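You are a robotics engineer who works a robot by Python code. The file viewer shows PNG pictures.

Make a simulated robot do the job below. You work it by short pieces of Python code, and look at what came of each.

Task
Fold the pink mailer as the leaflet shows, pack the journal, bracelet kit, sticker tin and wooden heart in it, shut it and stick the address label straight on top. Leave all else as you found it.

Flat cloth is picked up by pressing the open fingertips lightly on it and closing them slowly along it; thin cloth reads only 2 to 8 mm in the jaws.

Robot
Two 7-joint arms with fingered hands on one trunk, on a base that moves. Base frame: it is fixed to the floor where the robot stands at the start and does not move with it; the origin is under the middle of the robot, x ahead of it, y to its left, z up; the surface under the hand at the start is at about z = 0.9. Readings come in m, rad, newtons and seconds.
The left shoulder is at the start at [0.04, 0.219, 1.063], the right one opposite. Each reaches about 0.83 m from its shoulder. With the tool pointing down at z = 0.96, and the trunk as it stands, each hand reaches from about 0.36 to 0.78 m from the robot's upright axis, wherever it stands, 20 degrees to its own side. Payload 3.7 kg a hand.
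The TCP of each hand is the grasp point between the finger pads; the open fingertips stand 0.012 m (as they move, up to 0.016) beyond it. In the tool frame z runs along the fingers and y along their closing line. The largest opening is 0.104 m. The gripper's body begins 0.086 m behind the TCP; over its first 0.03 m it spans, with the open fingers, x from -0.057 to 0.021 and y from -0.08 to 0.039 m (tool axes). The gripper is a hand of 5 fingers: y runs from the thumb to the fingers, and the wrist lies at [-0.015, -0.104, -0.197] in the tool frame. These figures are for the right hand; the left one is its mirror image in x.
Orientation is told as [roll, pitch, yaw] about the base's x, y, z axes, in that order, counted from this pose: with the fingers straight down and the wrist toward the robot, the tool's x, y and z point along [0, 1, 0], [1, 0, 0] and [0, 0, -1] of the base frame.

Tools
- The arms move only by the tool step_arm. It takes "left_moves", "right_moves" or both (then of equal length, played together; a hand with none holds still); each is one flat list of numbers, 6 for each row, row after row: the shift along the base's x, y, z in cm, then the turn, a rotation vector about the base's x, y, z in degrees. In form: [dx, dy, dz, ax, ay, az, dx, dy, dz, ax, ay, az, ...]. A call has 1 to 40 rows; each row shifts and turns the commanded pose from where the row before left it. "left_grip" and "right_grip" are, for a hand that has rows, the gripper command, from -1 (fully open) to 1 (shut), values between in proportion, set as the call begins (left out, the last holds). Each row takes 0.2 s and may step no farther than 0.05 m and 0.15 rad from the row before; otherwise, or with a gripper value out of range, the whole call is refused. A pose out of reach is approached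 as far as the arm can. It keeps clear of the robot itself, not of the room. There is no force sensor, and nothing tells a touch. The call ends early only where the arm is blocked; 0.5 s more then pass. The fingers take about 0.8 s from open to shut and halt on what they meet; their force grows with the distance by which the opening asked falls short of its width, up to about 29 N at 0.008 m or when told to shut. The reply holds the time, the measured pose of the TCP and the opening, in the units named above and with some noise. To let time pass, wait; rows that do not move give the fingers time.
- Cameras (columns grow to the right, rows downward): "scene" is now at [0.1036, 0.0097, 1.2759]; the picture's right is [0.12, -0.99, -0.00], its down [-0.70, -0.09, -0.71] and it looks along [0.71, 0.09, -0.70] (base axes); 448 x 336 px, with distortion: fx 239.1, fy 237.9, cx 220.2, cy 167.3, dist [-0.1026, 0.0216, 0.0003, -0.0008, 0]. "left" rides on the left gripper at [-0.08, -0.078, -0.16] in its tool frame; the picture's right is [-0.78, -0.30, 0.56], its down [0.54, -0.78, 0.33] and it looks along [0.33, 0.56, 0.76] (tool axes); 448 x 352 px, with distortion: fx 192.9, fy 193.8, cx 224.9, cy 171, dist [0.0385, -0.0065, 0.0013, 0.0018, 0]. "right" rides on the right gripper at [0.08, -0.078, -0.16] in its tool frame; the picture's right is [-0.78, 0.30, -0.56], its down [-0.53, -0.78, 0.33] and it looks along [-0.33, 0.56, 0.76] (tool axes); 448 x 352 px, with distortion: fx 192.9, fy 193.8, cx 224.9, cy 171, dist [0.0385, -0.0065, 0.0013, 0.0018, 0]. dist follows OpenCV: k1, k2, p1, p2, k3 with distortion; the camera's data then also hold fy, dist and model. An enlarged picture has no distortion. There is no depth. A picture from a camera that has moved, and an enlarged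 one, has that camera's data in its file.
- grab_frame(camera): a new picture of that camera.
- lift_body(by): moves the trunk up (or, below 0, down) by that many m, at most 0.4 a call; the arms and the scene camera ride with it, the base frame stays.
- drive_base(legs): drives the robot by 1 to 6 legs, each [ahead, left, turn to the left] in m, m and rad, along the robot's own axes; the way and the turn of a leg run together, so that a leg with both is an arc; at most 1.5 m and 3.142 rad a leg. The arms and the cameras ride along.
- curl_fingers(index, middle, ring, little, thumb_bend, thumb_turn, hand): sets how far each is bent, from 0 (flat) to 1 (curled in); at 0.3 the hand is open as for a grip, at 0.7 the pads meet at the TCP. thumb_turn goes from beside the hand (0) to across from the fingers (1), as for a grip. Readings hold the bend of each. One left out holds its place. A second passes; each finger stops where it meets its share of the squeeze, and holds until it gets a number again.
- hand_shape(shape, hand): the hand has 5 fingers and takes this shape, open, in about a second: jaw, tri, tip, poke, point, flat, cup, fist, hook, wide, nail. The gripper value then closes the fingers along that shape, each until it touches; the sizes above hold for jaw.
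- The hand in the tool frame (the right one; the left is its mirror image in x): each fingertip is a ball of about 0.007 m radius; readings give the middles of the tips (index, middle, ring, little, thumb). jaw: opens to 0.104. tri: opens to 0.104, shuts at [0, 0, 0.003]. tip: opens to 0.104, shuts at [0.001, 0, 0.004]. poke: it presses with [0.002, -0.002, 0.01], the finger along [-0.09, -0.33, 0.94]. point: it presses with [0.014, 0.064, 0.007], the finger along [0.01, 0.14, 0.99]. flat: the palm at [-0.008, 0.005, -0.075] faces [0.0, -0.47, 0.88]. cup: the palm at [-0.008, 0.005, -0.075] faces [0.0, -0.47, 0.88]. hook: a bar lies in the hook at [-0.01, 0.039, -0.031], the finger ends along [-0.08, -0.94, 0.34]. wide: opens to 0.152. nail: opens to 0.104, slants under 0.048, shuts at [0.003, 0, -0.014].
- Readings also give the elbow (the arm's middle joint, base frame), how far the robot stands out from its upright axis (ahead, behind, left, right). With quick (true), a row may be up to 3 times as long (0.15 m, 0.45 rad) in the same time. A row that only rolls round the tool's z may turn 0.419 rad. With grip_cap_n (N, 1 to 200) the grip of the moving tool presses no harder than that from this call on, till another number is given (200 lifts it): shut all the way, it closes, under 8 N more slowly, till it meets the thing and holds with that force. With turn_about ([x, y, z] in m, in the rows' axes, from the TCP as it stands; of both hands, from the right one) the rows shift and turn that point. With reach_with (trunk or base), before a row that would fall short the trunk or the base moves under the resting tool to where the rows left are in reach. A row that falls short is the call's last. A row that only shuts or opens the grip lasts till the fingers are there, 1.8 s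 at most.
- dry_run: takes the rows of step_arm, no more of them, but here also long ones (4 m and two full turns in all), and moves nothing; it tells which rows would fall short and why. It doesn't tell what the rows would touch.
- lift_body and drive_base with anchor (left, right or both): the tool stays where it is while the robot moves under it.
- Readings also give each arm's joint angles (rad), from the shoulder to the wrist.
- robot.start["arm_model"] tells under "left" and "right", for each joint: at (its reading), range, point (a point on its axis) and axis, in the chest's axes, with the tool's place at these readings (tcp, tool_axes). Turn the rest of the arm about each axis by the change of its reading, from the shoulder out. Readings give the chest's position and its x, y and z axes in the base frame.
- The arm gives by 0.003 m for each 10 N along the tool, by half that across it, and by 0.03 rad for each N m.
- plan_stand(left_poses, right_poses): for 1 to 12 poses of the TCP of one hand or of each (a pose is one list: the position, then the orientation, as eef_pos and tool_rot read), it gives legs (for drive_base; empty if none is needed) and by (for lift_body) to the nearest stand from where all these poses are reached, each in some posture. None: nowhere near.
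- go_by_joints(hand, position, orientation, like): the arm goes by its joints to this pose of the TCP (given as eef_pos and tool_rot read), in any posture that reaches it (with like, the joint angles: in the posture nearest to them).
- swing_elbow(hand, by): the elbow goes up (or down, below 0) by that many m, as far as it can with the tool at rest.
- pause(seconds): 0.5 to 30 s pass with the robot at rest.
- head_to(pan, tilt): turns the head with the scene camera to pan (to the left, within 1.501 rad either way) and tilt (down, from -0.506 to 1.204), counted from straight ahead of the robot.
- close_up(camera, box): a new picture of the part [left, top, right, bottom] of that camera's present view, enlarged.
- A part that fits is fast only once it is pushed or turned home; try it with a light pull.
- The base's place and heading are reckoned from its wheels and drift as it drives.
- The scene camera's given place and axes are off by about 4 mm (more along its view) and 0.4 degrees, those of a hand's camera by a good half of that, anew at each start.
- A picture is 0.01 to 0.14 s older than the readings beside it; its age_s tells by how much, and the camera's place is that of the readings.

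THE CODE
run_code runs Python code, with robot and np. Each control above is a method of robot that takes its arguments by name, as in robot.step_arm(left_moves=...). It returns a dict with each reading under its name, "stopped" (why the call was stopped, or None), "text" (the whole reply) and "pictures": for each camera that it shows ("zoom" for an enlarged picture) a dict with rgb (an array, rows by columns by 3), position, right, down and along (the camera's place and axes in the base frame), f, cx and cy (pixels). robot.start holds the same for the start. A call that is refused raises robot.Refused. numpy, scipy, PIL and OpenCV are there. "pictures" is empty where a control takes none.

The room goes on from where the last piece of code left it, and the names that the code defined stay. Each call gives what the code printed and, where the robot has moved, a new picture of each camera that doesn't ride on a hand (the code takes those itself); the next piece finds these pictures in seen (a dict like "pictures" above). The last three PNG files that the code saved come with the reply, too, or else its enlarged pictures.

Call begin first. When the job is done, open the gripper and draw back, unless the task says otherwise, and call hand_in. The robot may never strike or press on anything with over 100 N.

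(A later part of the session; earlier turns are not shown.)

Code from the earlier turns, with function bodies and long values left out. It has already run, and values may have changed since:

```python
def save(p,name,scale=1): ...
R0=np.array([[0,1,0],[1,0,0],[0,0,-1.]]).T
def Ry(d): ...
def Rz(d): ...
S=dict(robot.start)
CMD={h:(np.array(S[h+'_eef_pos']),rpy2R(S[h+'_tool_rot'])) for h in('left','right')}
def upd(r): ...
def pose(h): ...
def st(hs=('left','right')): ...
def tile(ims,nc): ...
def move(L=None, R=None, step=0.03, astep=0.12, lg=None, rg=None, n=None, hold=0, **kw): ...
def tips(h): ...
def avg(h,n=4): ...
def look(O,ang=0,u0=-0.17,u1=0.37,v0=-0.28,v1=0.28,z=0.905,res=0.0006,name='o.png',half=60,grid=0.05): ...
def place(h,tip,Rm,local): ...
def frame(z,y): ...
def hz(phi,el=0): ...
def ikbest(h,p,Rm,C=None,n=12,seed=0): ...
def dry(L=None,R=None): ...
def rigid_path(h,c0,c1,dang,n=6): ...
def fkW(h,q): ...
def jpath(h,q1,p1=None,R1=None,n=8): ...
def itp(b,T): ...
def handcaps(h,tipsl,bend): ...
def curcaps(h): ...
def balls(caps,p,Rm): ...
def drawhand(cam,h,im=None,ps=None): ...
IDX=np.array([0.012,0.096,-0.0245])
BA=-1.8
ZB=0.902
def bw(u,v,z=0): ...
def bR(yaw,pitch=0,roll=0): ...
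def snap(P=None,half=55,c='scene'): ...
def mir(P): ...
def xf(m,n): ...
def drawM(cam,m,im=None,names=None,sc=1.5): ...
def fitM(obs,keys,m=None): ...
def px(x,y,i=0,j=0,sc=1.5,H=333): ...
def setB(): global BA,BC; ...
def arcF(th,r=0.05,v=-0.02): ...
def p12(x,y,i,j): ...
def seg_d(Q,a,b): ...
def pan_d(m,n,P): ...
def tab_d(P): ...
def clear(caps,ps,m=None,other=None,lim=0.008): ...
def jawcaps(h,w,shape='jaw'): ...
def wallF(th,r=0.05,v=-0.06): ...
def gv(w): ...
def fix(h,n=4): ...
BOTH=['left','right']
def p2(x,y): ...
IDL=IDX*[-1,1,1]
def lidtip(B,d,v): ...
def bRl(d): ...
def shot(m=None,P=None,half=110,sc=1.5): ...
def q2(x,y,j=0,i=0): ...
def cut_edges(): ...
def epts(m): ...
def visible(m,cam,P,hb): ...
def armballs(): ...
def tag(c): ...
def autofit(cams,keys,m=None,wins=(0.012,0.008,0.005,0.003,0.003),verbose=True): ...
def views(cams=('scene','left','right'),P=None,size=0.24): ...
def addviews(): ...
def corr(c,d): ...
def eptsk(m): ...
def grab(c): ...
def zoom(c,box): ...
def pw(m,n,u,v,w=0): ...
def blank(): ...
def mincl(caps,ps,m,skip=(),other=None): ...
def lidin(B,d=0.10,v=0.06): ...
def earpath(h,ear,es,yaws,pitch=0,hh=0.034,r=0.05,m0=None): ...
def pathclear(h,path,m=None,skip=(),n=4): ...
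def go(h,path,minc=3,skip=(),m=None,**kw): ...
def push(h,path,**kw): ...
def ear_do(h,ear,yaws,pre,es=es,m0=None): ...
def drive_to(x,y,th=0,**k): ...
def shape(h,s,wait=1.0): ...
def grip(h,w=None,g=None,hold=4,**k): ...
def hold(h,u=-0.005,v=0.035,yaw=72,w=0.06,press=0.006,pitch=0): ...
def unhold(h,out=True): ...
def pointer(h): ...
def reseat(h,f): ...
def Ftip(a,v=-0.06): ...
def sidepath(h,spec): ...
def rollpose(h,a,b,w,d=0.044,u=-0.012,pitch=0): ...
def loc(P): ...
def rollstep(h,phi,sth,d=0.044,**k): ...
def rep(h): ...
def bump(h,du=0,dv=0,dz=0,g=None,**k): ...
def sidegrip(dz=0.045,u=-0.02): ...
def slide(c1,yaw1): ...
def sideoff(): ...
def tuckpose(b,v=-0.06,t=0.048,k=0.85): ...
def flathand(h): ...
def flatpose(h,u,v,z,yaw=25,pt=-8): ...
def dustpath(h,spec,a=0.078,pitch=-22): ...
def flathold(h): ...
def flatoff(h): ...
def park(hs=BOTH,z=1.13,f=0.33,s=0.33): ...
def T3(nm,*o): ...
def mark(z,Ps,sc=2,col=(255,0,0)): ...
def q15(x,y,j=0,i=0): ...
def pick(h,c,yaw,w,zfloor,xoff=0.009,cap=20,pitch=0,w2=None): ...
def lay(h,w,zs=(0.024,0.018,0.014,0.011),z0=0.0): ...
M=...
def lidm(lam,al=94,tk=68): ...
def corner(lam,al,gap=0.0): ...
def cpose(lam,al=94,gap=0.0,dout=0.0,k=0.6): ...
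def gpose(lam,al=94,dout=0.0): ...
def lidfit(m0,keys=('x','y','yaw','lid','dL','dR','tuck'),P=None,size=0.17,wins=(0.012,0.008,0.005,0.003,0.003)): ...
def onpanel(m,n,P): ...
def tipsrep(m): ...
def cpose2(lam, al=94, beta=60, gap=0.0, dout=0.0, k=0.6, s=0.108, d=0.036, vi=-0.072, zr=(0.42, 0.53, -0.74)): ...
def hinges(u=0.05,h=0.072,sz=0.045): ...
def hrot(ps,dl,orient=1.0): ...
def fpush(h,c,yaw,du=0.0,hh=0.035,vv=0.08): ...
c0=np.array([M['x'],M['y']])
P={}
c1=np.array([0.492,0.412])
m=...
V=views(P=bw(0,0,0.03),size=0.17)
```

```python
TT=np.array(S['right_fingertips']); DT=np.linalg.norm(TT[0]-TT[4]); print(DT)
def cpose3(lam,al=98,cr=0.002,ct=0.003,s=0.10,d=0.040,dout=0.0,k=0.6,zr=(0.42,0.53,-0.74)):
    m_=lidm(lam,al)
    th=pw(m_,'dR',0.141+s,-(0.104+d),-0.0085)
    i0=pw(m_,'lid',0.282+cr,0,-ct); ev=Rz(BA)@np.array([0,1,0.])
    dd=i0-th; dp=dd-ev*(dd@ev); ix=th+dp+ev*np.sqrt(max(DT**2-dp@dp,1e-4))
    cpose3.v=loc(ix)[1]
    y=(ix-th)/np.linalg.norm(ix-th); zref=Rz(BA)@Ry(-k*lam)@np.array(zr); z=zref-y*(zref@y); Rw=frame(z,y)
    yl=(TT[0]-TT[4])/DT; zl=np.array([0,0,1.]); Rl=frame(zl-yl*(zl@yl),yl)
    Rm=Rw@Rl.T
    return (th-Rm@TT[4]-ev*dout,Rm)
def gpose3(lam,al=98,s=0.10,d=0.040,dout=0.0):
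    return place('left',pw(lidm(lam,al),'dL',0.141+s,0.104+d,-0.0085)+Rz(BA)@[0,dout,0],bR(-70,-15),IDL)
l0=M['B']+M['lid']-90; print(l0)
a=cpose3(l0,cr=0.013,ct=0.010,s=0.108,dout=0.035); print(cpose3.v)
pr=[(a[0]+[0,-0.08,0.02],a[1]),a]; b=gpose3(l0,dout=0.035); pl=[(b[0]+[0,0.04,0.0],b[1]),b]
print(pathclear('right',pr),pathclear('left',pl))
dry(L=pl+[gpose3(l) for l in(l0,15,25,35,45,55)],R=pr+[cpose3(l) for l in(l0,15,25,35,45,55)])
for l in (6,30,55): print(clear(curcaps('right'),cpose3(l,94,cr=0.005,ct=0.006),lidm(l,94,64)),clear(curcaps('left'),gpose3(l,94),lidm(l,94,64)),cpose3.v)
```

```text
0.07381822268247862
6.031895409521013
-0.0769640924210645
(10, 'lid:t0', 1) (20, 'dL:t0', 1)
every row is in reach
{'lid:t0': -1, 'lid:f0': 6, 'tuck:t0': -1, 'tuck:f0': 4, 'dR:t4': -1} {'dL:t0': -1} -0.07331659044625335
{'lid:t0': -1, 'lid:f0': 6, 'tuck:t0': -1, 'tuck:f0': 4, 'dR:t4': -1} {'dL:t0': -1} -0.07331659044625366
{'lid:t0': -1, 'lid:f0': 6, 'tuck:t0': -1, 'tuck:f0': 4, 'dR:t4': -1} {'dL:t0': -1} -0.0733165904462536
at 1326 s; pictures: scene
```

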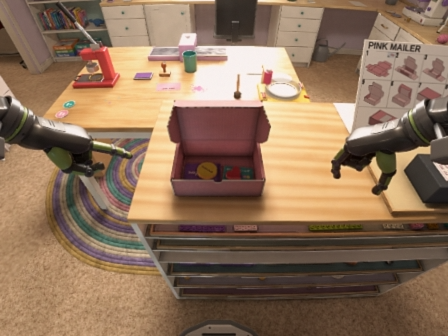

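```python
move(L=pl,R=pr,step=0.025); 
m=lidfit(dict(M),keys=('x','y','yaw','lid','dL','dR','tuck','B'),P=bw(0.01,0,0.11),size=0.18)
M.update({k:m[k] for k in('x','y','yaw','lid','dL','dR','tuck','B')}); setB(); l0=M['B']+M['lid']-90
V=views(('left','right'),P=bw(-0.03,0,0.02),size=0.13); save(tile([z['rgb'] for z in V],2),'t2.png')
fix(BOTH,3)
move(L=[gpose3(l0,dout=0.028),gpose3(l0,97)],R=[cpose3(l0,cr=0.013,ct=0.010,s=0.108,dout=0.030),cpose3(l0,97,cr=0.013,ct=0.010,s=0.108)],step=0.005)
m=lidfit(dict(lidm(l0,93,63)),keys=('x','y','yaw','lid','dL','dR','tuck'),P=bw(0.01,0,0.11),size=0.18); tipsrep(m)
```

```text
{'x': 0.4969, 'y': 0.414, 'yaw': 0.2, 'lid': 6.2, 'dL': 77.5, 'dR': 73.1, 'tuck': 62.2, 'B': 91.2} n 700 med 0.59
lean 7.4
fix left [-1.4  1.2  0.4]
fix right [ 0.1 -0.6  2.6]
{'x': 0.497, 'y': 0.4134, 'yaw': 0.4, 'lid': 6.3, 'dL': 100.2, 'dR': 95.4, 'tuck': 60.9} n 704 med 0.55
lean 7.5
L idx on dL [ 0.1027  0.0381 -0.0099]
R thumb on dR [ 0.1057 -0.0406 -0.007 ]
R idx on tuck [-0.0041 -0.0768 -0.0138] on lid [ 0.1512 -0.0768 -0.0103]
at 1333 s; pictures: scene, t2.png, t.png
```

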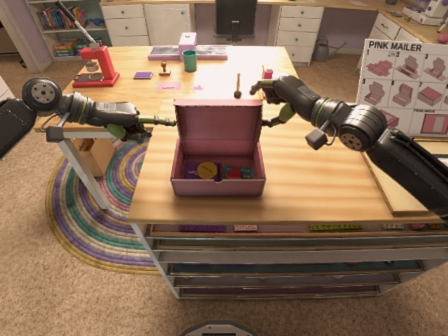

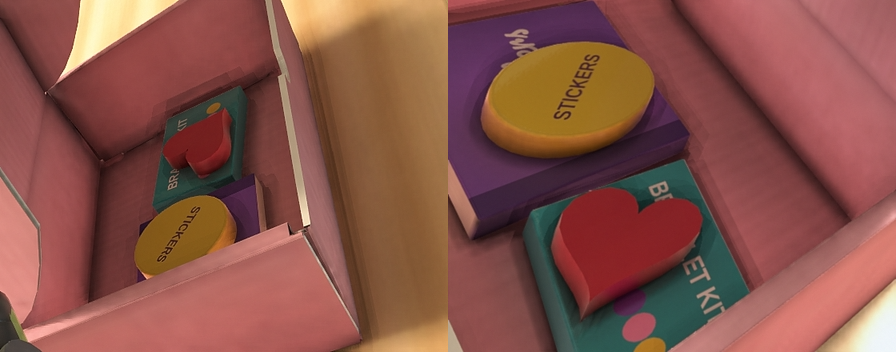

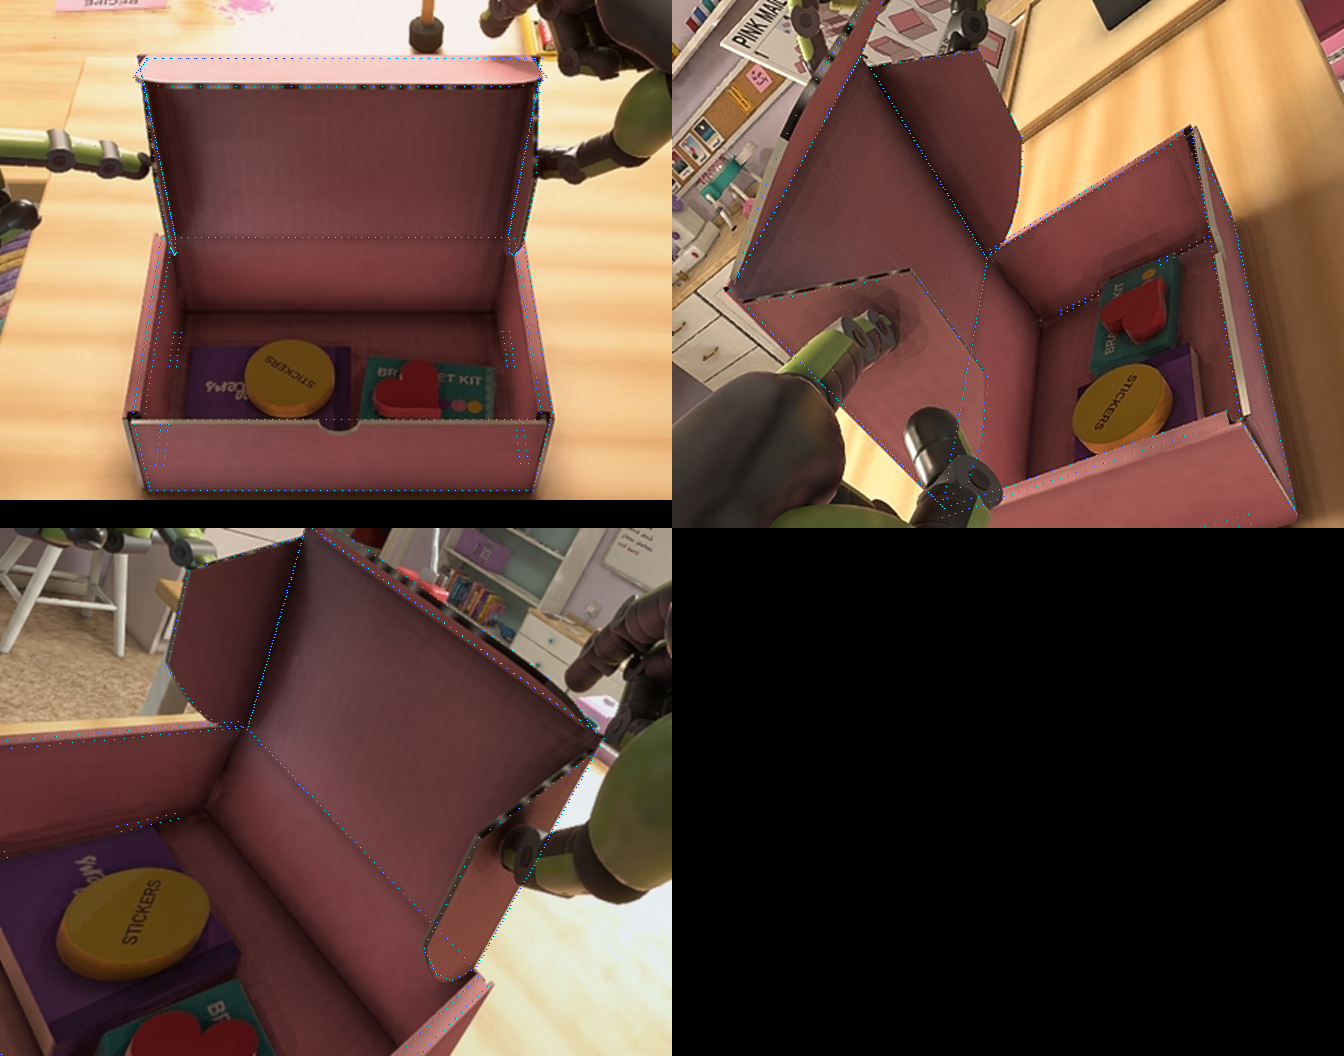

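```python
M.update(x=m['x'],y=m['y'],yaw=m['yaw']); setB()
move(L=[gpose3(7.5,95),gpose3(12,95,d=0.039),gpose3(20,95,d=0.038)],R=[cpose3(7.5,98,cr=0.005,ct=0.007,s=0.104),cpose3(12,98,cr=0.003,ct=0.003,s=0.102,d=0.039),cpose3(20,98,cr=0.0025,ct=0.0,d=0.038)],step=0.004,astep=0.05)
def chk(l,tk=63):
    global m
    m=lidfit(dict(lidm(l,95,tk)),keys=('x','y','yaw','lid','dL','dR','tuck','tp'),P=bw(0.0,0,0.11),size=0.18); tipsrep(m)
chk(18)
```

```text
{'x': 0.4946, 'y': 0.4179, 'yaw': -1.8, 'lid': 22.8, 'dL': 103.2, 'dR': 101.1, 'tuck': 53.1, 'tp': -0.1} n 634 med 0.71
lean 24.0
L idx on dL [ 0.1026  0.0264 -0.0096]
R thumb on dR [ 0.1056 -0.0192 -0.0031]
R idx on tuck [-0.0108 -0.0758  0.0047] on lid [ 0.1307 -0.0758 -0.0057]
at 1336 s; pictures: scene, t.png
```

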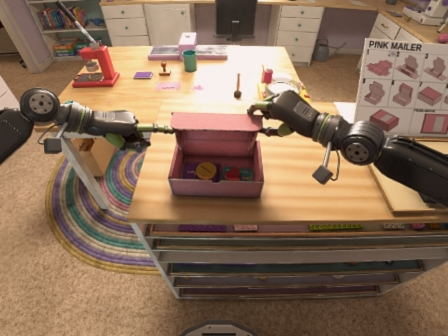

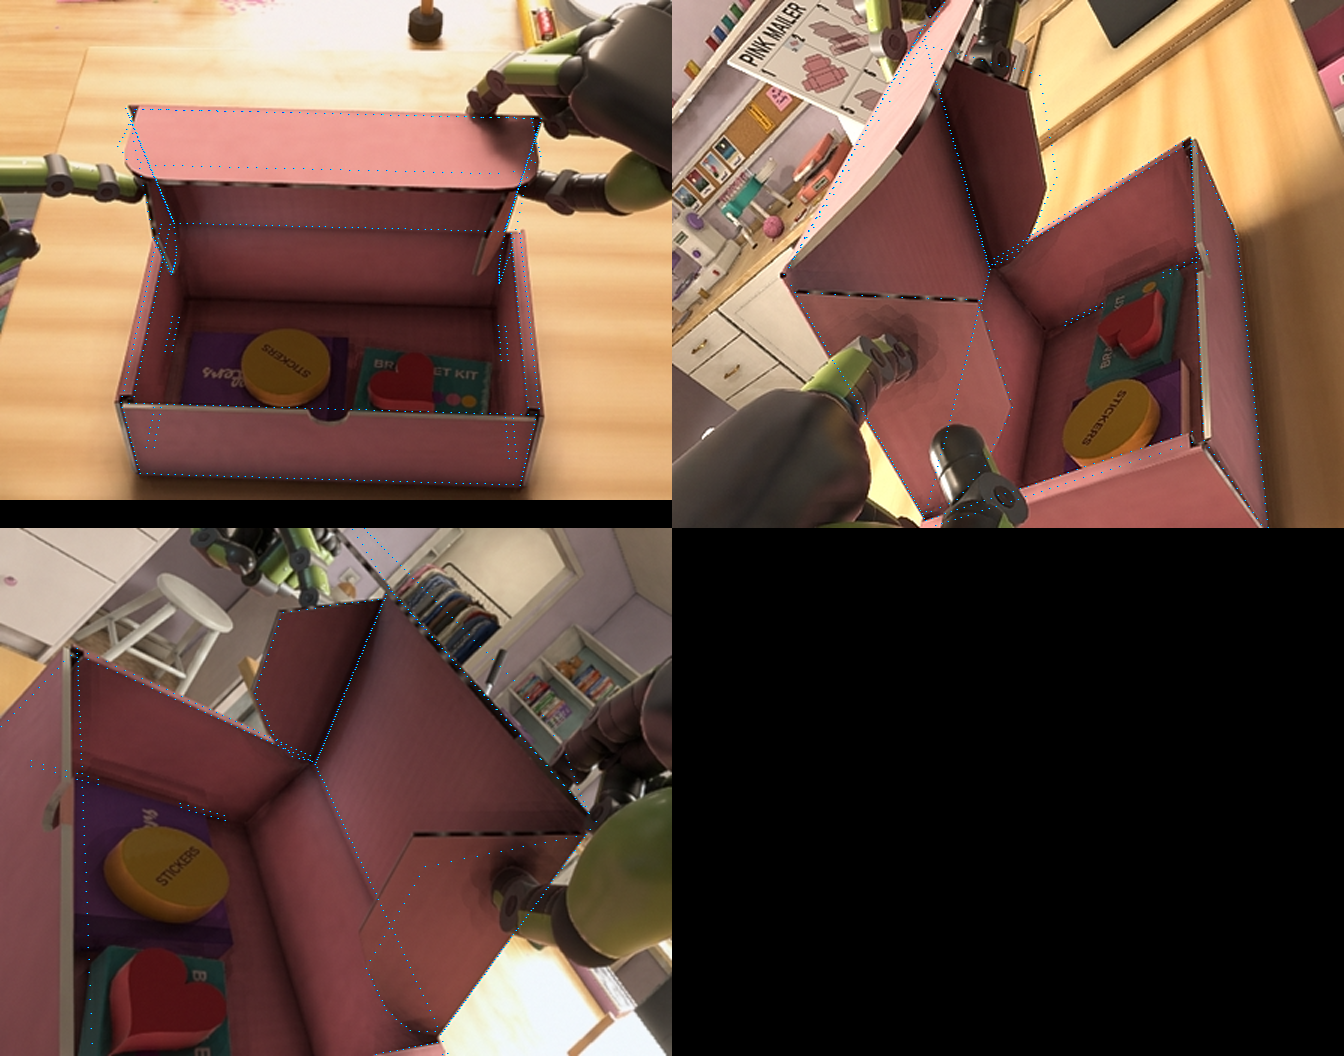

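```python
print(S['right_fingertips'],S['right_bend'],S['right_grip_width']); print(CMD['right'][0],pose('right')[0]); st()
m=lidfit(dict(lidm(24,103,63),x=0.4946,y=0.418,yaw=-1.8,dR=116),keys=('x','y','yaw','lid','dL','dR','tuck','tp'),P=bw(0.0,0,0.11),size=0.18); tipsrep(m)
ps=CMD['right']; print('cmd idx',onpanel(m,'lid',ps[0]+ps[1]@TT[0])-[0.141,0,0],'cmd thumb',onpanel(m,'dR',ps[0]+ps[1]@TT[4])-[0.141,-0.104,0])
```

```text
[[0.001, 0.0206, 0.0027], [-0.009, -0.0037, -0.0507], [-0.0254, -0.0069, -0.0593], [-0.0353, -0.0085, -0.0654], [0.0015, -0.024, 0.0027]] [0.6, 0.95, 0.98, 0.98, 0.56, 1.0] 0.0384
[0.5066 0.3285 1.0807] [0.5082 0.3276 1.0779]
left [0.4794 0.6076 1.0024] [ -0.1 -15.2 -69.8] w 0.0482 elb [0.176, 0.8825, 1.1245] q [1.025, 0.972, -0.946, 1.611, 1.904, -1.052, -0.826]
right [0.5082 0.3276 1.0779] [-15.6 -47.4  64.3] w 0.0384 elb [0.1814, -0.0665, 1.1413] q [1.115, 0.998, -1.271, 1.934, 1.356, -0.08, -0.227]
t 1335.9 stopped None base [-0.0317, 0.4109, -0.001] chest [-0.0293, 0.4101, 1.2146]
{'x': 0.4937, 'y': 0.4176, 'yaw': -1.9, 'lid': 22.8, 'dL': 102.9, 'dR': 115.1, 'tuck': 62.3, 'tp': 0.4} n 729 med 0.58
lean 24.0
L idx on dL [ 0.1028  0.0268 -0.0099]
R thumb on dR [ 0.1058 -0.0181 -0.0074]
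R idx on tuck [-0.0094 -0.0754  0.0062] on lid [ 0.1311 -0.0754 -0.0054]
cmd idx [ 0.1415 -0.0639 -0.014 ] cmd thumb [ 0.0998 -0.0202 -0.0172]
at 1336 s; pictures: t.png
```

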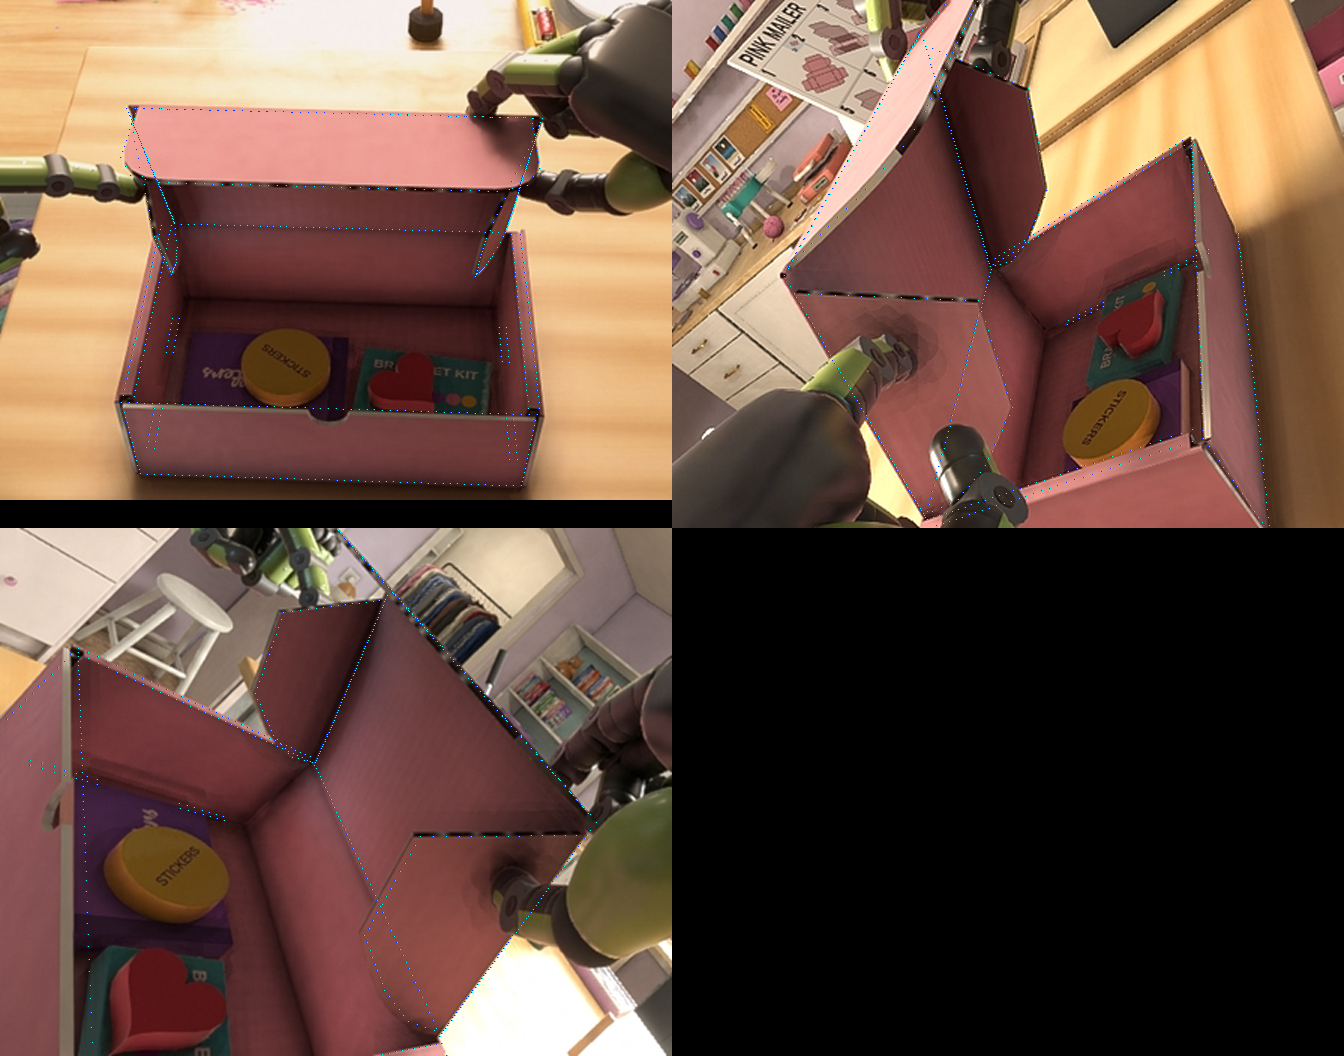

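```python
M.update(x=m['x'],y=m['y'],yaw=m['yaw']); setB()
upd(robot.curl_fingers(hand='right',index=0.58,thumb_bend=0.53)); upd(robot.pause(seconds=1.5))
print(S['right_fingertips'],S['right_bend'],S['right_grip_width'])
m=lidfit(dict(m),keys=('x','y','yaw','lid','dL','dR','tuck','tp'),P=bw(0.0,0,0.11),size=0.18); tipsrep(m)
```

```text
[[0.0014, 0.0185, 0.0029], [-0.0088, -0.0039, -0.0532], [-0.0246, -0.0061, -0.061], [-0.036, -0.0071, -0.0671], [0.0064, -0.0215, 0.0005]] [0.62, 0.98, 0.99, 1.0, 0.55, 0.98] 0.0263
{'x': 0.4883, 'y': 0.4245, 'yaw': -5.6, 'lid': 19.3, 'dL': 105.3, 'dR': 111.9, 'tuck': 61.7, 'tp': 0.3} n 733 med 0.6
lean 20.5
L idx on dL [ 0.0999  0.0371 -0.0048]
R thumb on dR [ 0.1035 -0.0152 -0.0081]
R idx on tuck [-0.0134 -0.0814  0.0103] on lid [ 0.1255 -0.0814 -0.0068]
at 1339 s; pictures: scene, t.png
```

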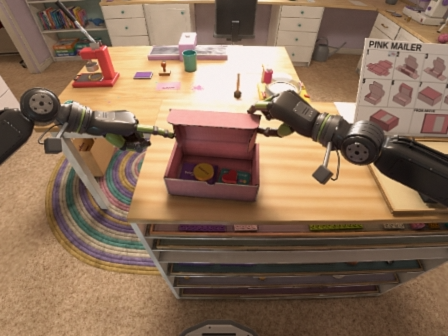

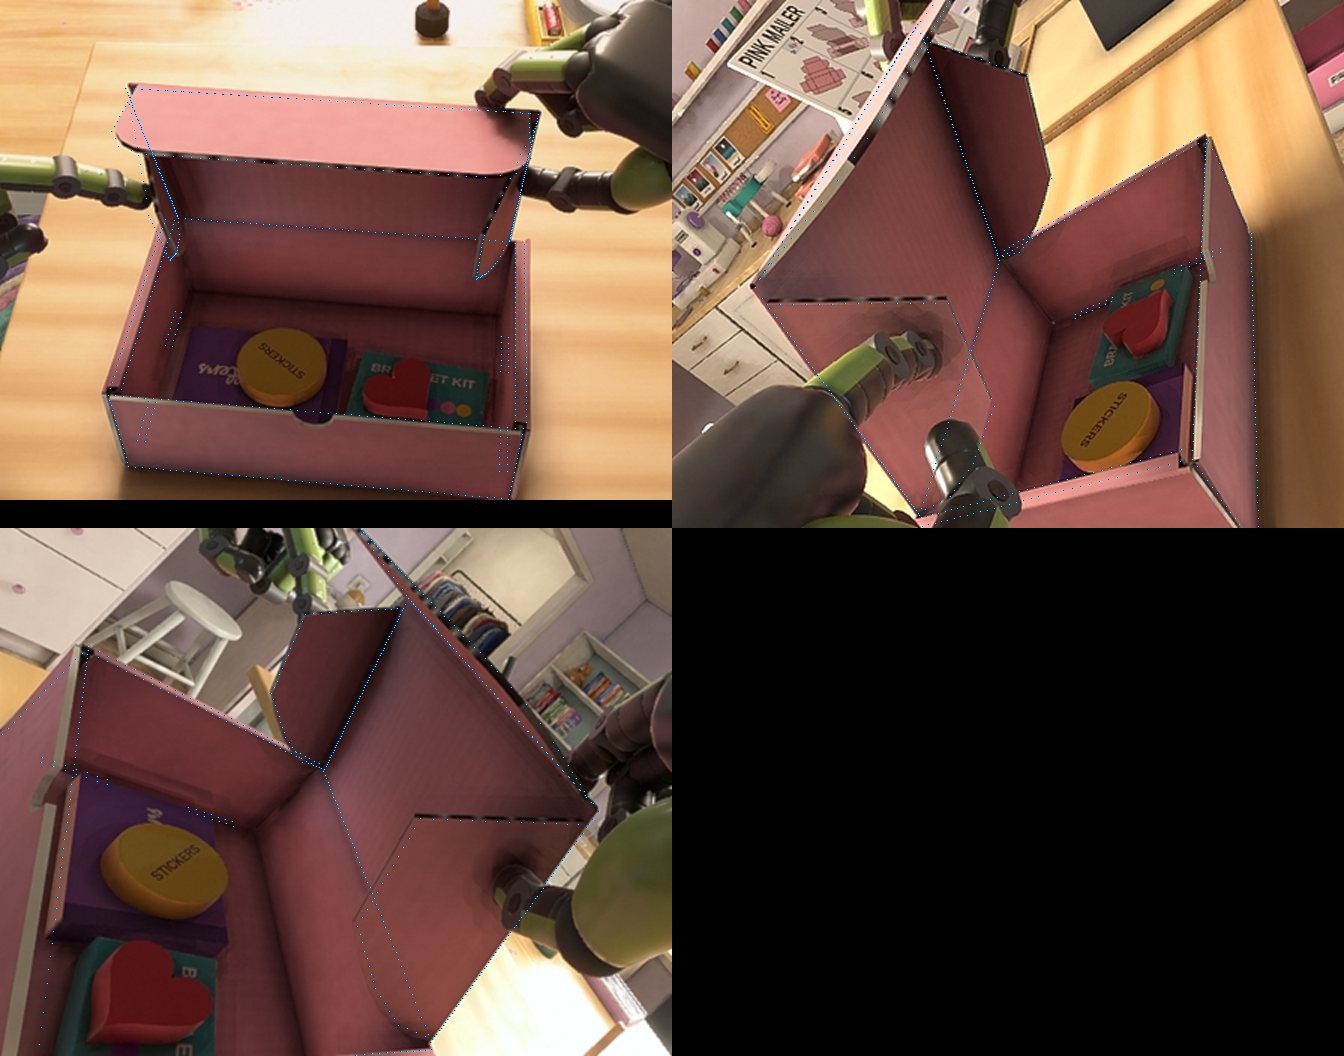

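```python
M.update(x=m['x'],y=m['y'],yaw=m['yaw']); setB(); lean=m['B']+m['lid']-90
def erad(l): return Rz(BA)@np.array([-np.sin(np.radians(l)),0,np.cos(np.radians(l))])
c=CMD['right']; pr=[]
for d,pre in((3,0.003),(8,0.004),(13,0.004)):
    q=hrot(c,d,0.8); pr.append((q[0]-erad(lean+d)*pre,q[1]))
pl=[gpose3(lean+d,97,d=0.036) for d in(2,7,12)]
print(pl[0][0]-CMD['left'][0]); 
if dry(L=pl,R=pr+[hrot(pr[-1],20,0.8)]): move(L=pl,R=pr,step=0.004,astep=0.04)
m=lidfit(dict(m,lid=m['lid']+12),keys=('x','y','yaw','lid','dL','dR','tuck','tp'),P=bw(0.0,0,0.11),size=0.18); tipsrep(m); print(S['right_fingertips'],S['right_bend'])
```

```text
[ 0.0096  0.0111 -0.0024]
Traceback (most recent call last):
  File "code153", line 8, in <module>
    if dry(L=pl,R=pr+[hrot(pr[-1],20,0.8)]): move(L=pl,R=pr,step=0.004,astep=0.04)
       ~~~^^^^^^^^^^^^^^^^^^^^^^^^^^^^^^^^^
  File "code25", line 10, in dry
    t=robot.dry_run(**a)['text']; t='\n'.join(l for l in t.split('\n') if 'fingertips at' not in l); print(t); return t.startswith('every row')
      ~~~~~~~~~~~~~^^^^^
Refused: give rows for one hand, or as many for the one as for the other
at 1339 s; pictures: none, as the robot has not moved
```

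```python
ok=dry(L=pl+[gpose3(lean+32,97,d=0.036)],R=pr+[hrot(pr[-1],20,0.8)])
if ok: move(L=pl,R=pr,step=0.004,astep=0.04)
m=lidfit(dict(m,lid=m['lid']+12,dL=100),keys=('x','y','yaw','lid','dL','dR','tuck','tp'),P=bw(0.0,0,0.11),size=0.18); tipsrep(m); print(S['right_fingertips'],S['right_bend'])
```

```text
every row is in reach
{'x': 0.4859, 'y': 0.4276, 'yaw': -4.3, 'lid': 32.8, 'dL': 106.3, 'dR': 109.0, 'tuck': 62.3, 'tp': 0.7} n 696 med 0.63
lean 34.0
L idx on dL [ 0.105   0.0331 -0.0084]
R thumb on dR [ 0.1018 -0.0154 -0.007 ]
R idx on tuck [-0.0128 -0.0816  0.0122] on lid [ 0.1241 -0.0816 -0.0055]
[[0.0025, 0.0192, 0.0022], [-0.0088, -0.0039, -0.0532], [-0.0246, -0.0061, -0.061], [-0.036, -0.0071, -0.0671], [0.0051, -0.0201, 0.0015]] [0.62, 0.98, 0.99, 1.0, 0.56, 0.99]
at 1342 s; pictures: scene, t.png
```

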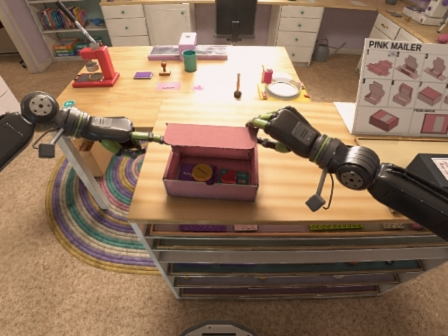

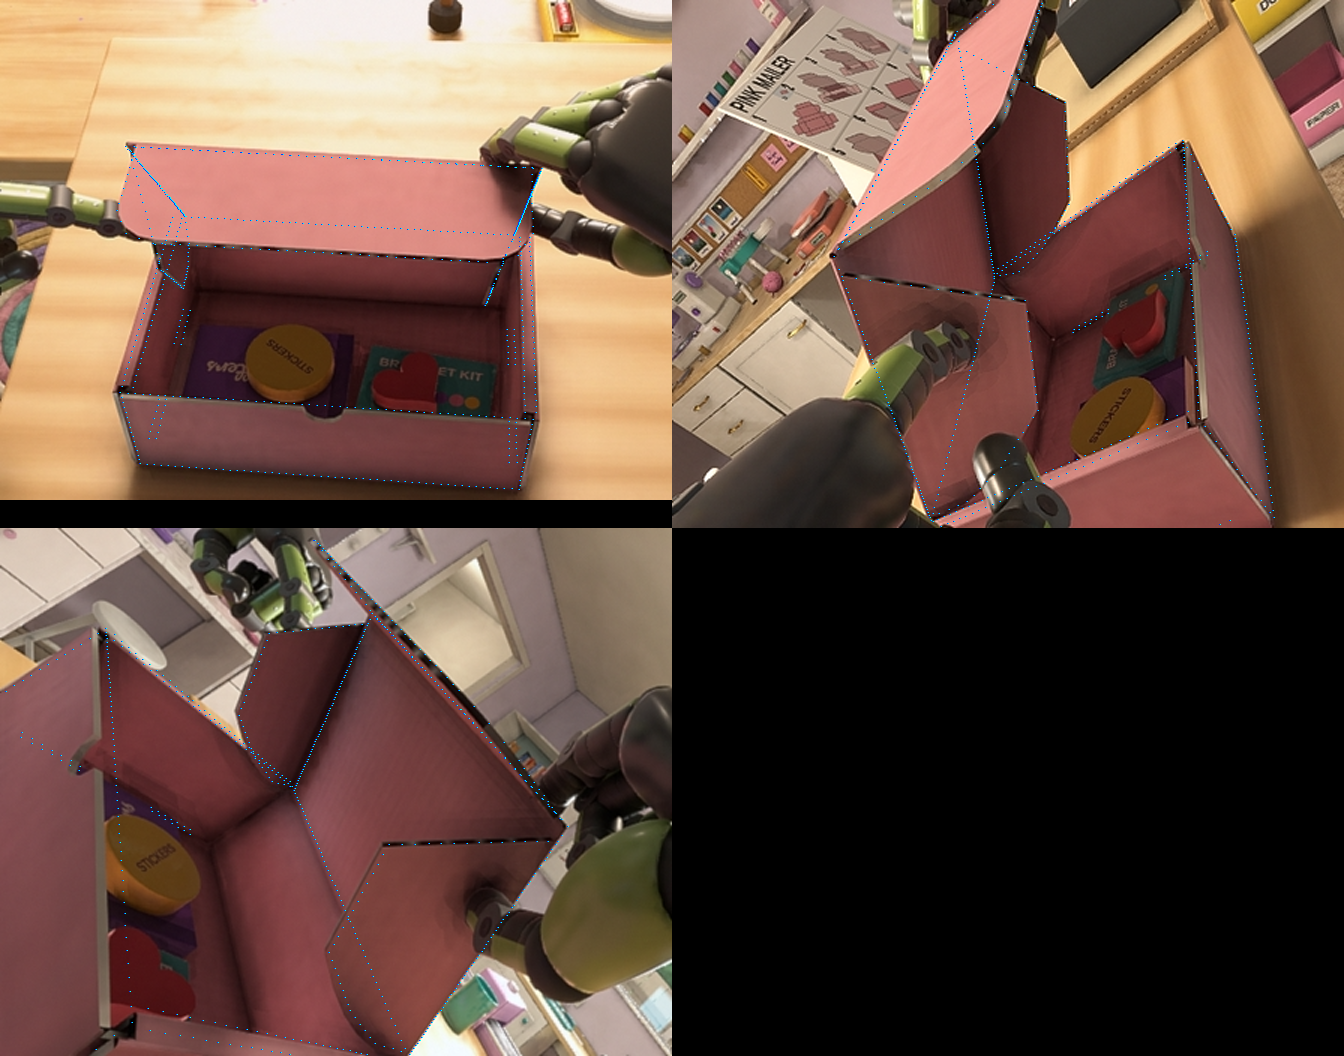

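```python
M.update(x=m['x'],y=m['y'],yaw=m['yaw']); setB(); lean=m['B']+m['lid']-90; ev=Rz(BA)@np.array([0,1,0.])
c=CMD['right']; pr=[hrot(c,d,0.85) for d in(4,8,12)]
cl=CMD['left']; pl=[(hrot(cl,d,0)[0]+ev*o,cl[1]) for d,o in((3,0.008),(6,0.018),(8,0.04))]
print(dry(R=pr+[hrot(c,d,0.85) for d in(22,30,37)]))
move(L=pl,R=pr,step=0.004,astep=0.04)
m=lidfit(dict(m,lid=m['lid']+12,dL=93),keys=('x','y','yaw','lid','dL','dR','tuck','tp'),P=bw(0.0,0,0.09),size=0.18); tipsrep(m); print(S['right_fingertips'],S['right_bend'])
```

```text
every row is in reach
True
{'x': 0.4791, 'y': 0.4312, 'yaw': -5.1, 'lid': 41.1, 'dL': 87.8, 'dR': 94.5, 'tuck': 61.5, 'tp': 0.4} n 642 med 0.48
lean 42.3
L idx on dL [ 0.09    0.0236 -0.037 ]
R thumb on dR [ 0.0928 -0.0131 -0.0076]
R idx on tuck [-0.0198 -0.084   0.0154] on lid [ 0.1179 -0.084  -0.0099]
[[-0.0004, 0.0206, 0.0031], [-0.0088, -0.0039, -0.0532], [-0.0246, -0.0061, -0.061], [-0.036, -0.0071, -0.0671], [0.0021, -0.0225, 0.0021]] [0.61, 0.98, 0.99, 1.0, 0.56, 1.0]
at 1344 s; pictures: scene, t.png
```

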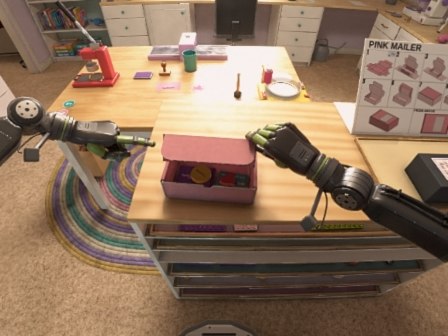

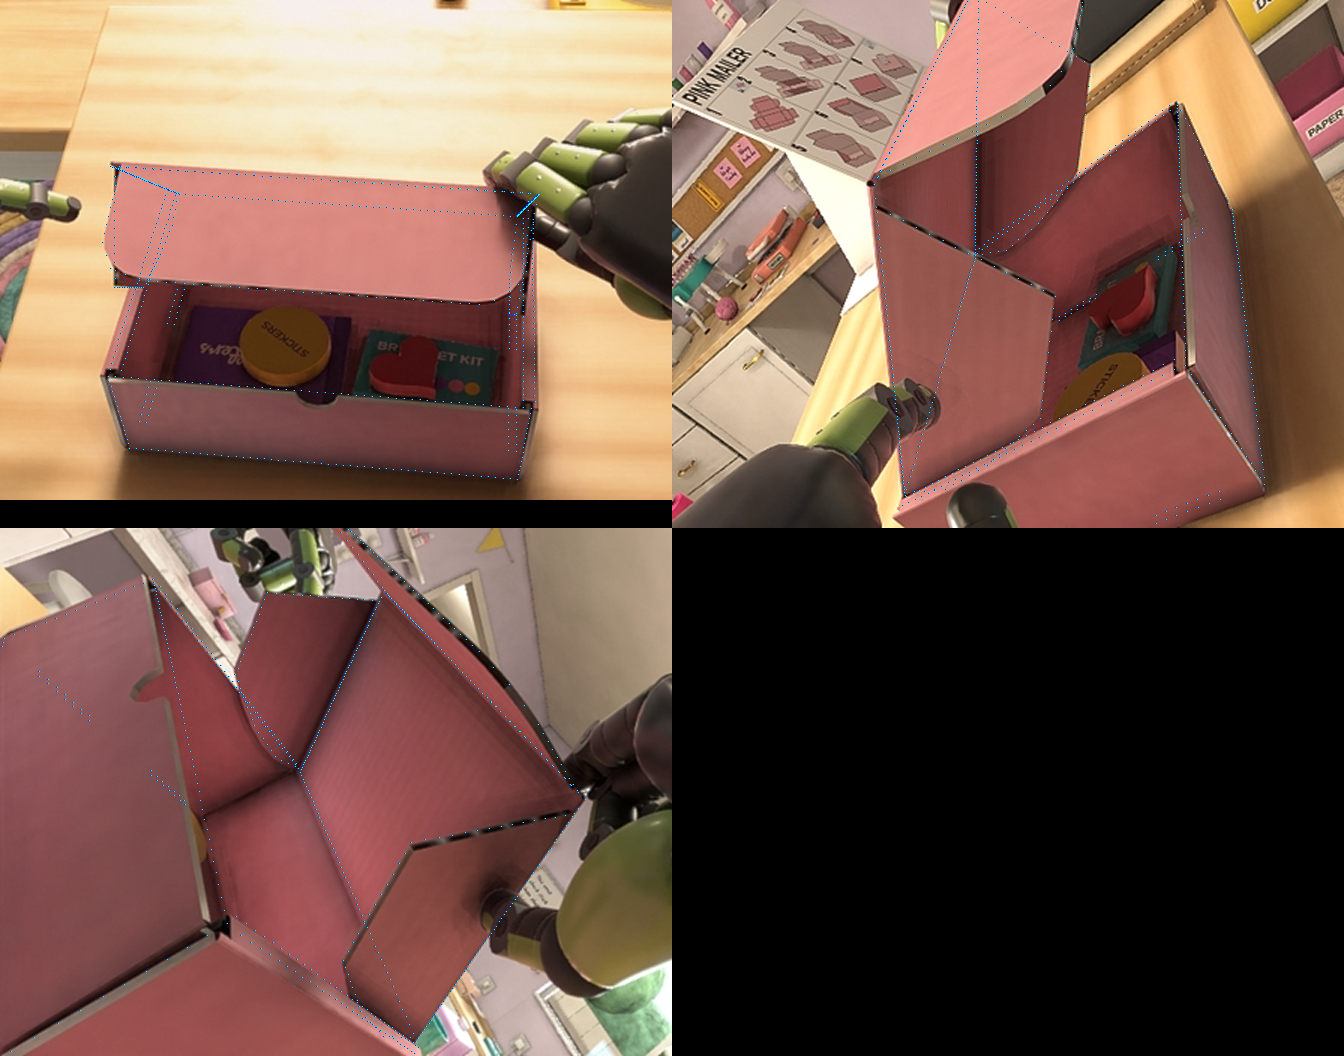

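```python
M.update({k:m[k] for k in('x','y','yaw','lid','dL','dR','tuck')}); setB(); lean=M['B']+M['lid']-90; ev=Rz(BA)@np.array([0,1,0.]); eu=Rz(BA)@np.array([1,0,0.])
def ltop(lam,s=0.122,v=0.02,gap=0.0,yaw=-75,pitch=20):
    return place('left',pw(lidm(lam),'lid',0.141+s,v,-0.008-gap),bR(yaw,pitch),IDL)
cl=CMD['left']; a=ltop(lean,gap=0.025)
pl=[(cl[0]+[0,0.01,0.07],cl[1]),(a[0]+[0,0.05,0.02],a[1]),a,ltop(lean,gap=0.004)]
print(pathclear('left',pl)); dry(L=pl+[ltop(l,s) for l,s in((50,0.118),(60,0.113),(76,0.108))])
for l,s in((50,0.118),(60,0.113),(76,0.108)): print(clear(curcaps('left'),ltop(l,s),lidm(l,90,62),lim=0.015))
print(clear(curcaps('left'),pl[-1],M,(curcaps('right'),CMD['right']),lim=0.015))
```

```text
(3, 'lid:t0', 3)
every row is in reach
{'lid:t4': 15, 'lid:t0': -1, 'lid:f0': 9, 'tuck:t4': 14, 'tuck:t0': 15, 'tuck:f0': 14}
{'lid:t0': -1, 'lid:f0': 10}
{'lid:t0': -1, 'lid:f0': 12}
{'lid:t0': 3, 'lid:f0': 11, 'tuck:t0': 14, 'tuck:f0': 14}
at 1344 s; pictures: scene
```

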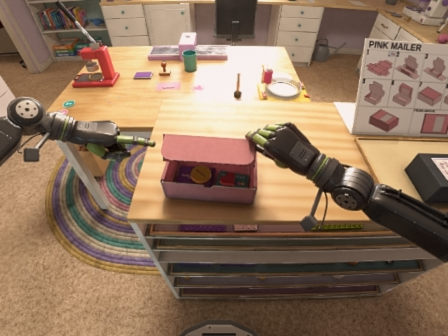

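```python
move(L=pl[:3],step=0.02); move(L=[pl[3],ltop(lean+5,0.120)],step=0.005)
move(R=(CMD['right'][0]-ev*0.012+[0,0,0.004],None),step=0.004)
move(R=(CMD['right'][0]-ev*0.07+[0,0,0.02],None),step=0.012)
m=lidfit(dict(M,dR=90),keys=('x','y','yaw','lid','dL','dR','tuck','tp'),P=bw(0.0,0,0.09),size=0.18); print((onpanel(m,'lid',tips('left')[0])-[0.141,0,0]).round(4))
```

```text
{'x': 0.4634, 'y': 0.4331, 'yaw': -6.5, 'lid': 41.0, 'dL': 96.2, 'dR': 86.0, 'tuck': 61.0, 'tp': 3.9} n 342 med 0.93
lean 42.2
[ 0.1159  0.0204 -0.0021]
at 1354 s; pictures: scene, t.png
```

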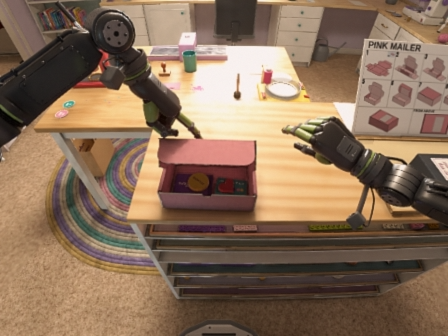

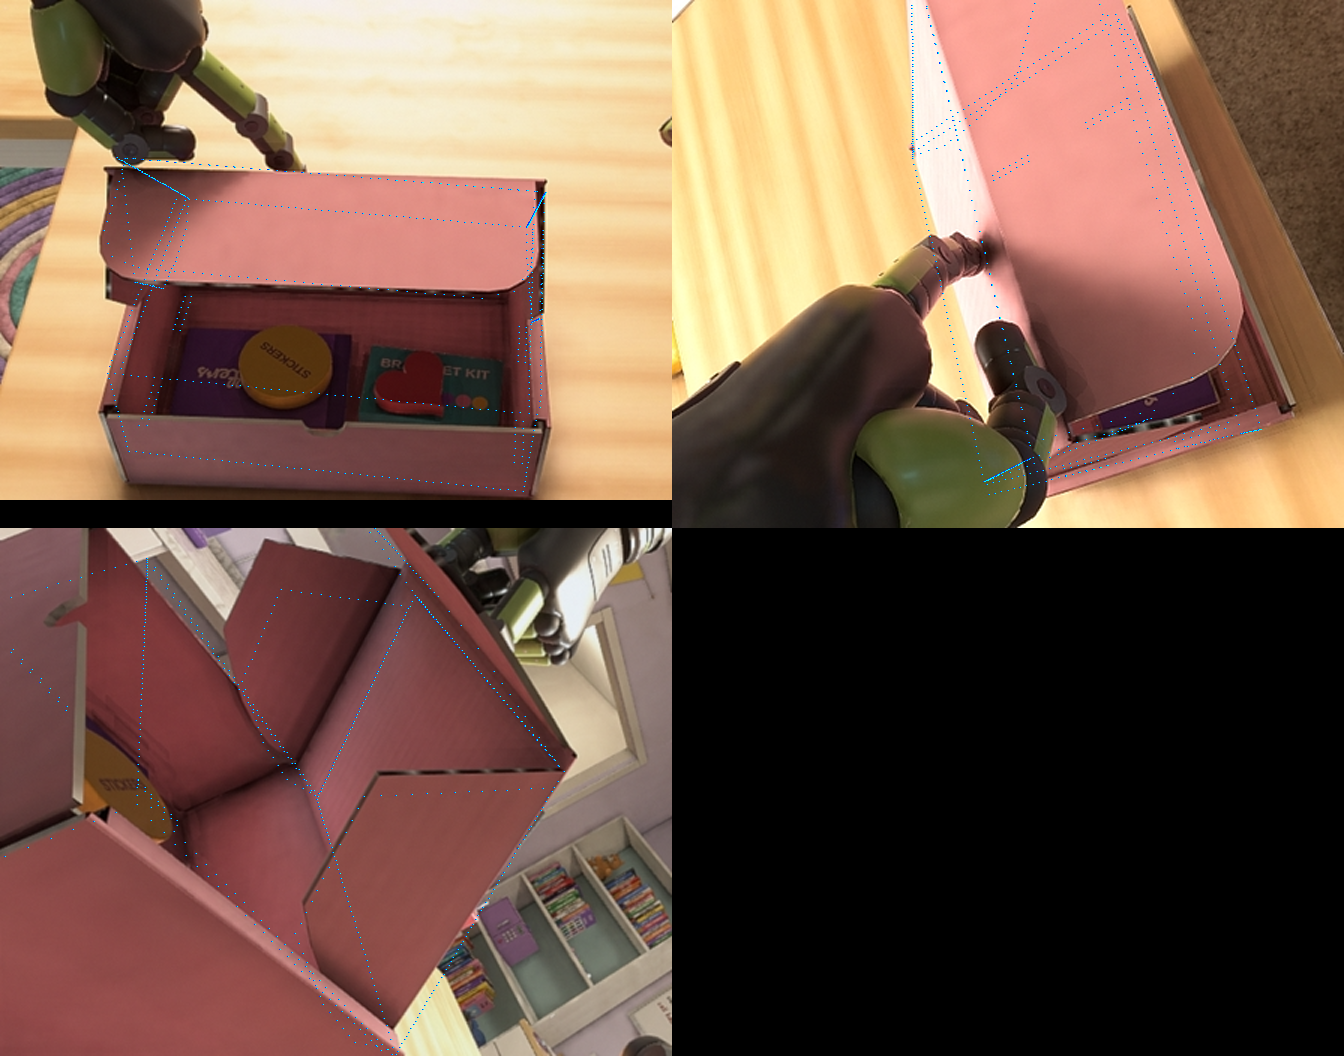

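```python
m=lidfit(dict(M,x=0.456,y=0.432,yaw=-2,lid=37,dL=86,dR=88,tuck=62),keys=('x','y','yaw','lid','dL','dR','tuck','tp'),P=bw(-0.02,0,0.09),size=0.19,wins=(0.015,0.012,0.008,0.005,0.003,0.003)); print((onpanel(m,'lid',tips('left')[0])-[0.141,0,0]).round(4)); st()
```

```text
{'x': 0.4551, 'y': 0.4351, 'yaw': -1.8, 'lid': 35.3, 'dL': 92.4, 'dR': 91.1, 'tuck': 62.8, 'tp': -0.3} n 609 med 0.86
lean 36.6
[ 0.1026  0.0181 -0.008 ]
left [0.4667 0.5506 1.0672] [  0.2  19.7 -80. ] w 0.0465 elb [0.2807, 0.7914, 1.1972] q [1.471, 0.586, -1.178, 1.511, 1.604, -1.632, -0.483]
right [0.4614 0.2515 1.0709] [-47.2 -51.   88.5] w 0.0409 elb [0.0977, -0.1086, 1.1518] q [0.885, 1.267, -1.243, 2.03, 0.819, 0.367, -0.065]
t 1354.0 stopped None base [-0.0317, 0.4109, -0.001] chest [-0.0279, 0.4081, 1.2165]
at 1354 s; pictures: t.png
```

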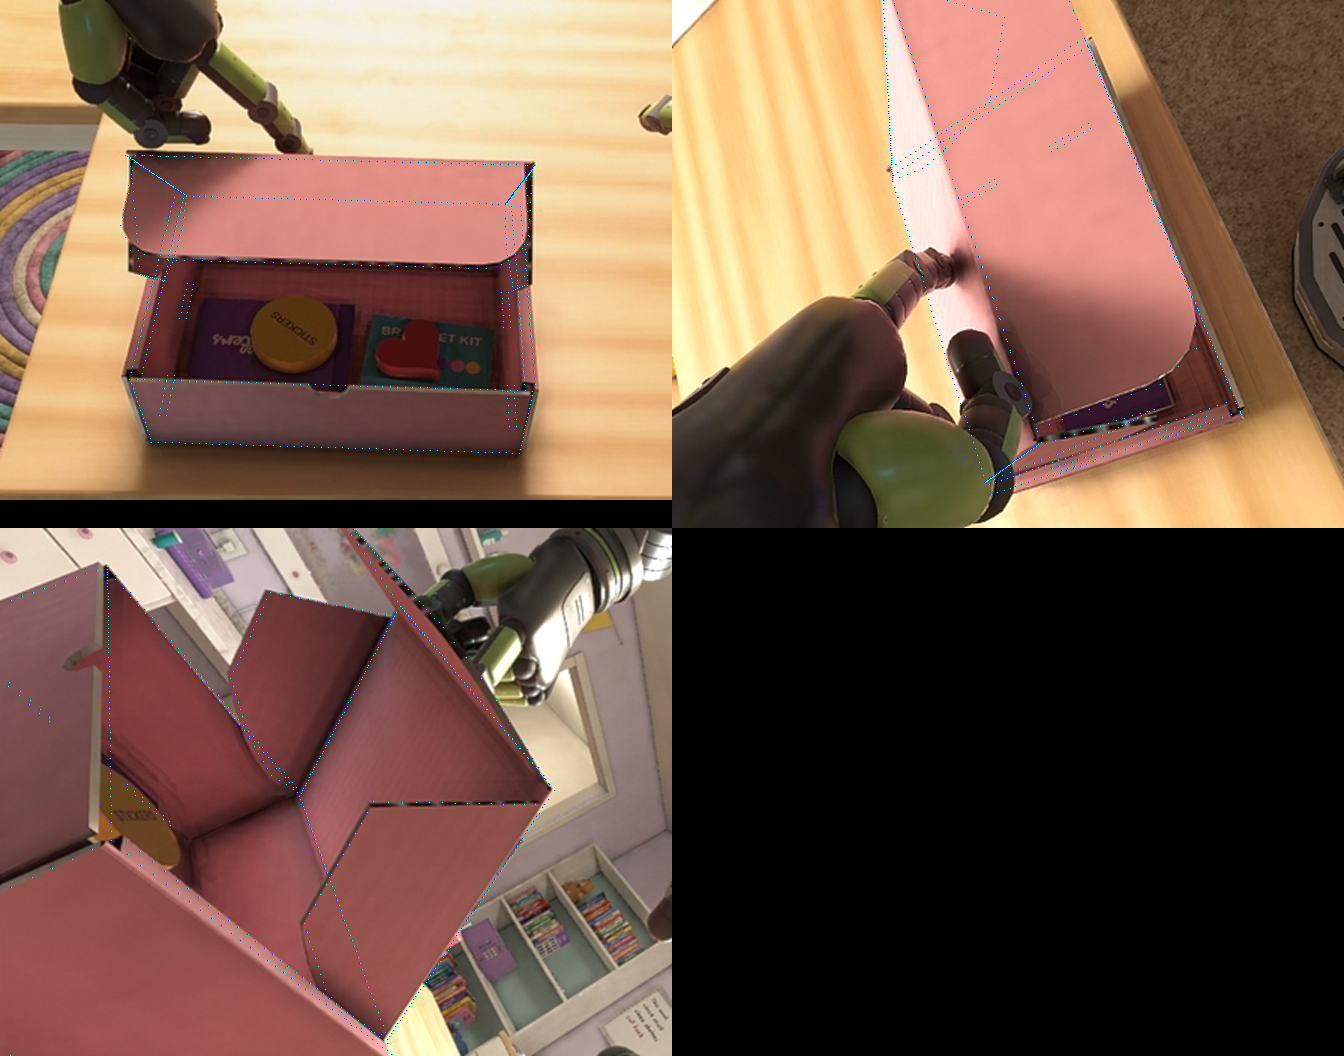

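```python
M.update({k:m[k] for k in('x','y','yaw','lid','dL','dR','tuck')}); setB(); lean=M['B']+M['lid']-90; ev=Rz(BA)@np.array([0,1,0.]); eu=Rz(BA)@np.array([1,0,0.])
c0=np.array([M['x'],M['y']])
a=fpush('right',c0,M['yaw'],du=-0.012,hh=0.03,vv=-0.005)
go('right',[(CMD['right'][0]+[-0.04,-0.05,0.0],None),(a[0]+[0,-0.14,0.12],a[1])],step=0.025)
pointer('right'); upd(robot.pause(seconds=2)); print(S['right_fingertips'])
go('right',[(a[0]+[0,-0.06,0.02],a[1]),a],step=0.02)
push('right',[fpush('right',c0,M['yaw'],du=0.001,hh=0.03,vv=-0.005)],step=0.004)
m=lidfit(dict(M),keys=('x','y','yaw','lid','tuck'),P=bw(-0.02,0,0.09),size=0.19); print((onpanel(m,'lid',tips('left')[0])-[0.141,0,0]).round(4))
```

```text
[[0.0121, 0.0959, -0.0257], [-0.0102, -0.0188, -0.0411], [-0.023, -0.0223, -0.0464], [-0.0404, -0.0221, -0.049], [0.0338, 0.0376, -0.042]]
[[0.0121, 0.0959, -0.0257], [-0.0089, -0.0072, -0.058], [-0.0247, -0.0102, -0.0626], [-0.0399, -0.0111, -0.067], [0.0229, 0.0359, -0.0349]]
Traceback (most recent call last):
  File "code159", line 6, in <module>
    go('right',[(a[0]+[0,-0.06,0.02],a[1]),a],step=0.02)
    ~~^^^^^^^^^^^^^^^^^^^^^^^^^^^^^^^^^^^^^^^^^^^^^^^^^^
  File "code65", line 20, in go
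    if not ok: raise RuntimeError(buf.getvalue())
               ^^^^^^^^^^^^^^^^^^^^^^^^^^^^^^^^^^
RuntimeError: right hand would fall short: row 1, 2 (row 1: joint 2, 7 at its end (1 is at the shoulder); short by 0.119 m and 0.017 rad; another posture of the arm reaches the last pose; with reach_with the robot looks for a place from which the rows are in reach)
at 1367 s; pictures: scene
```

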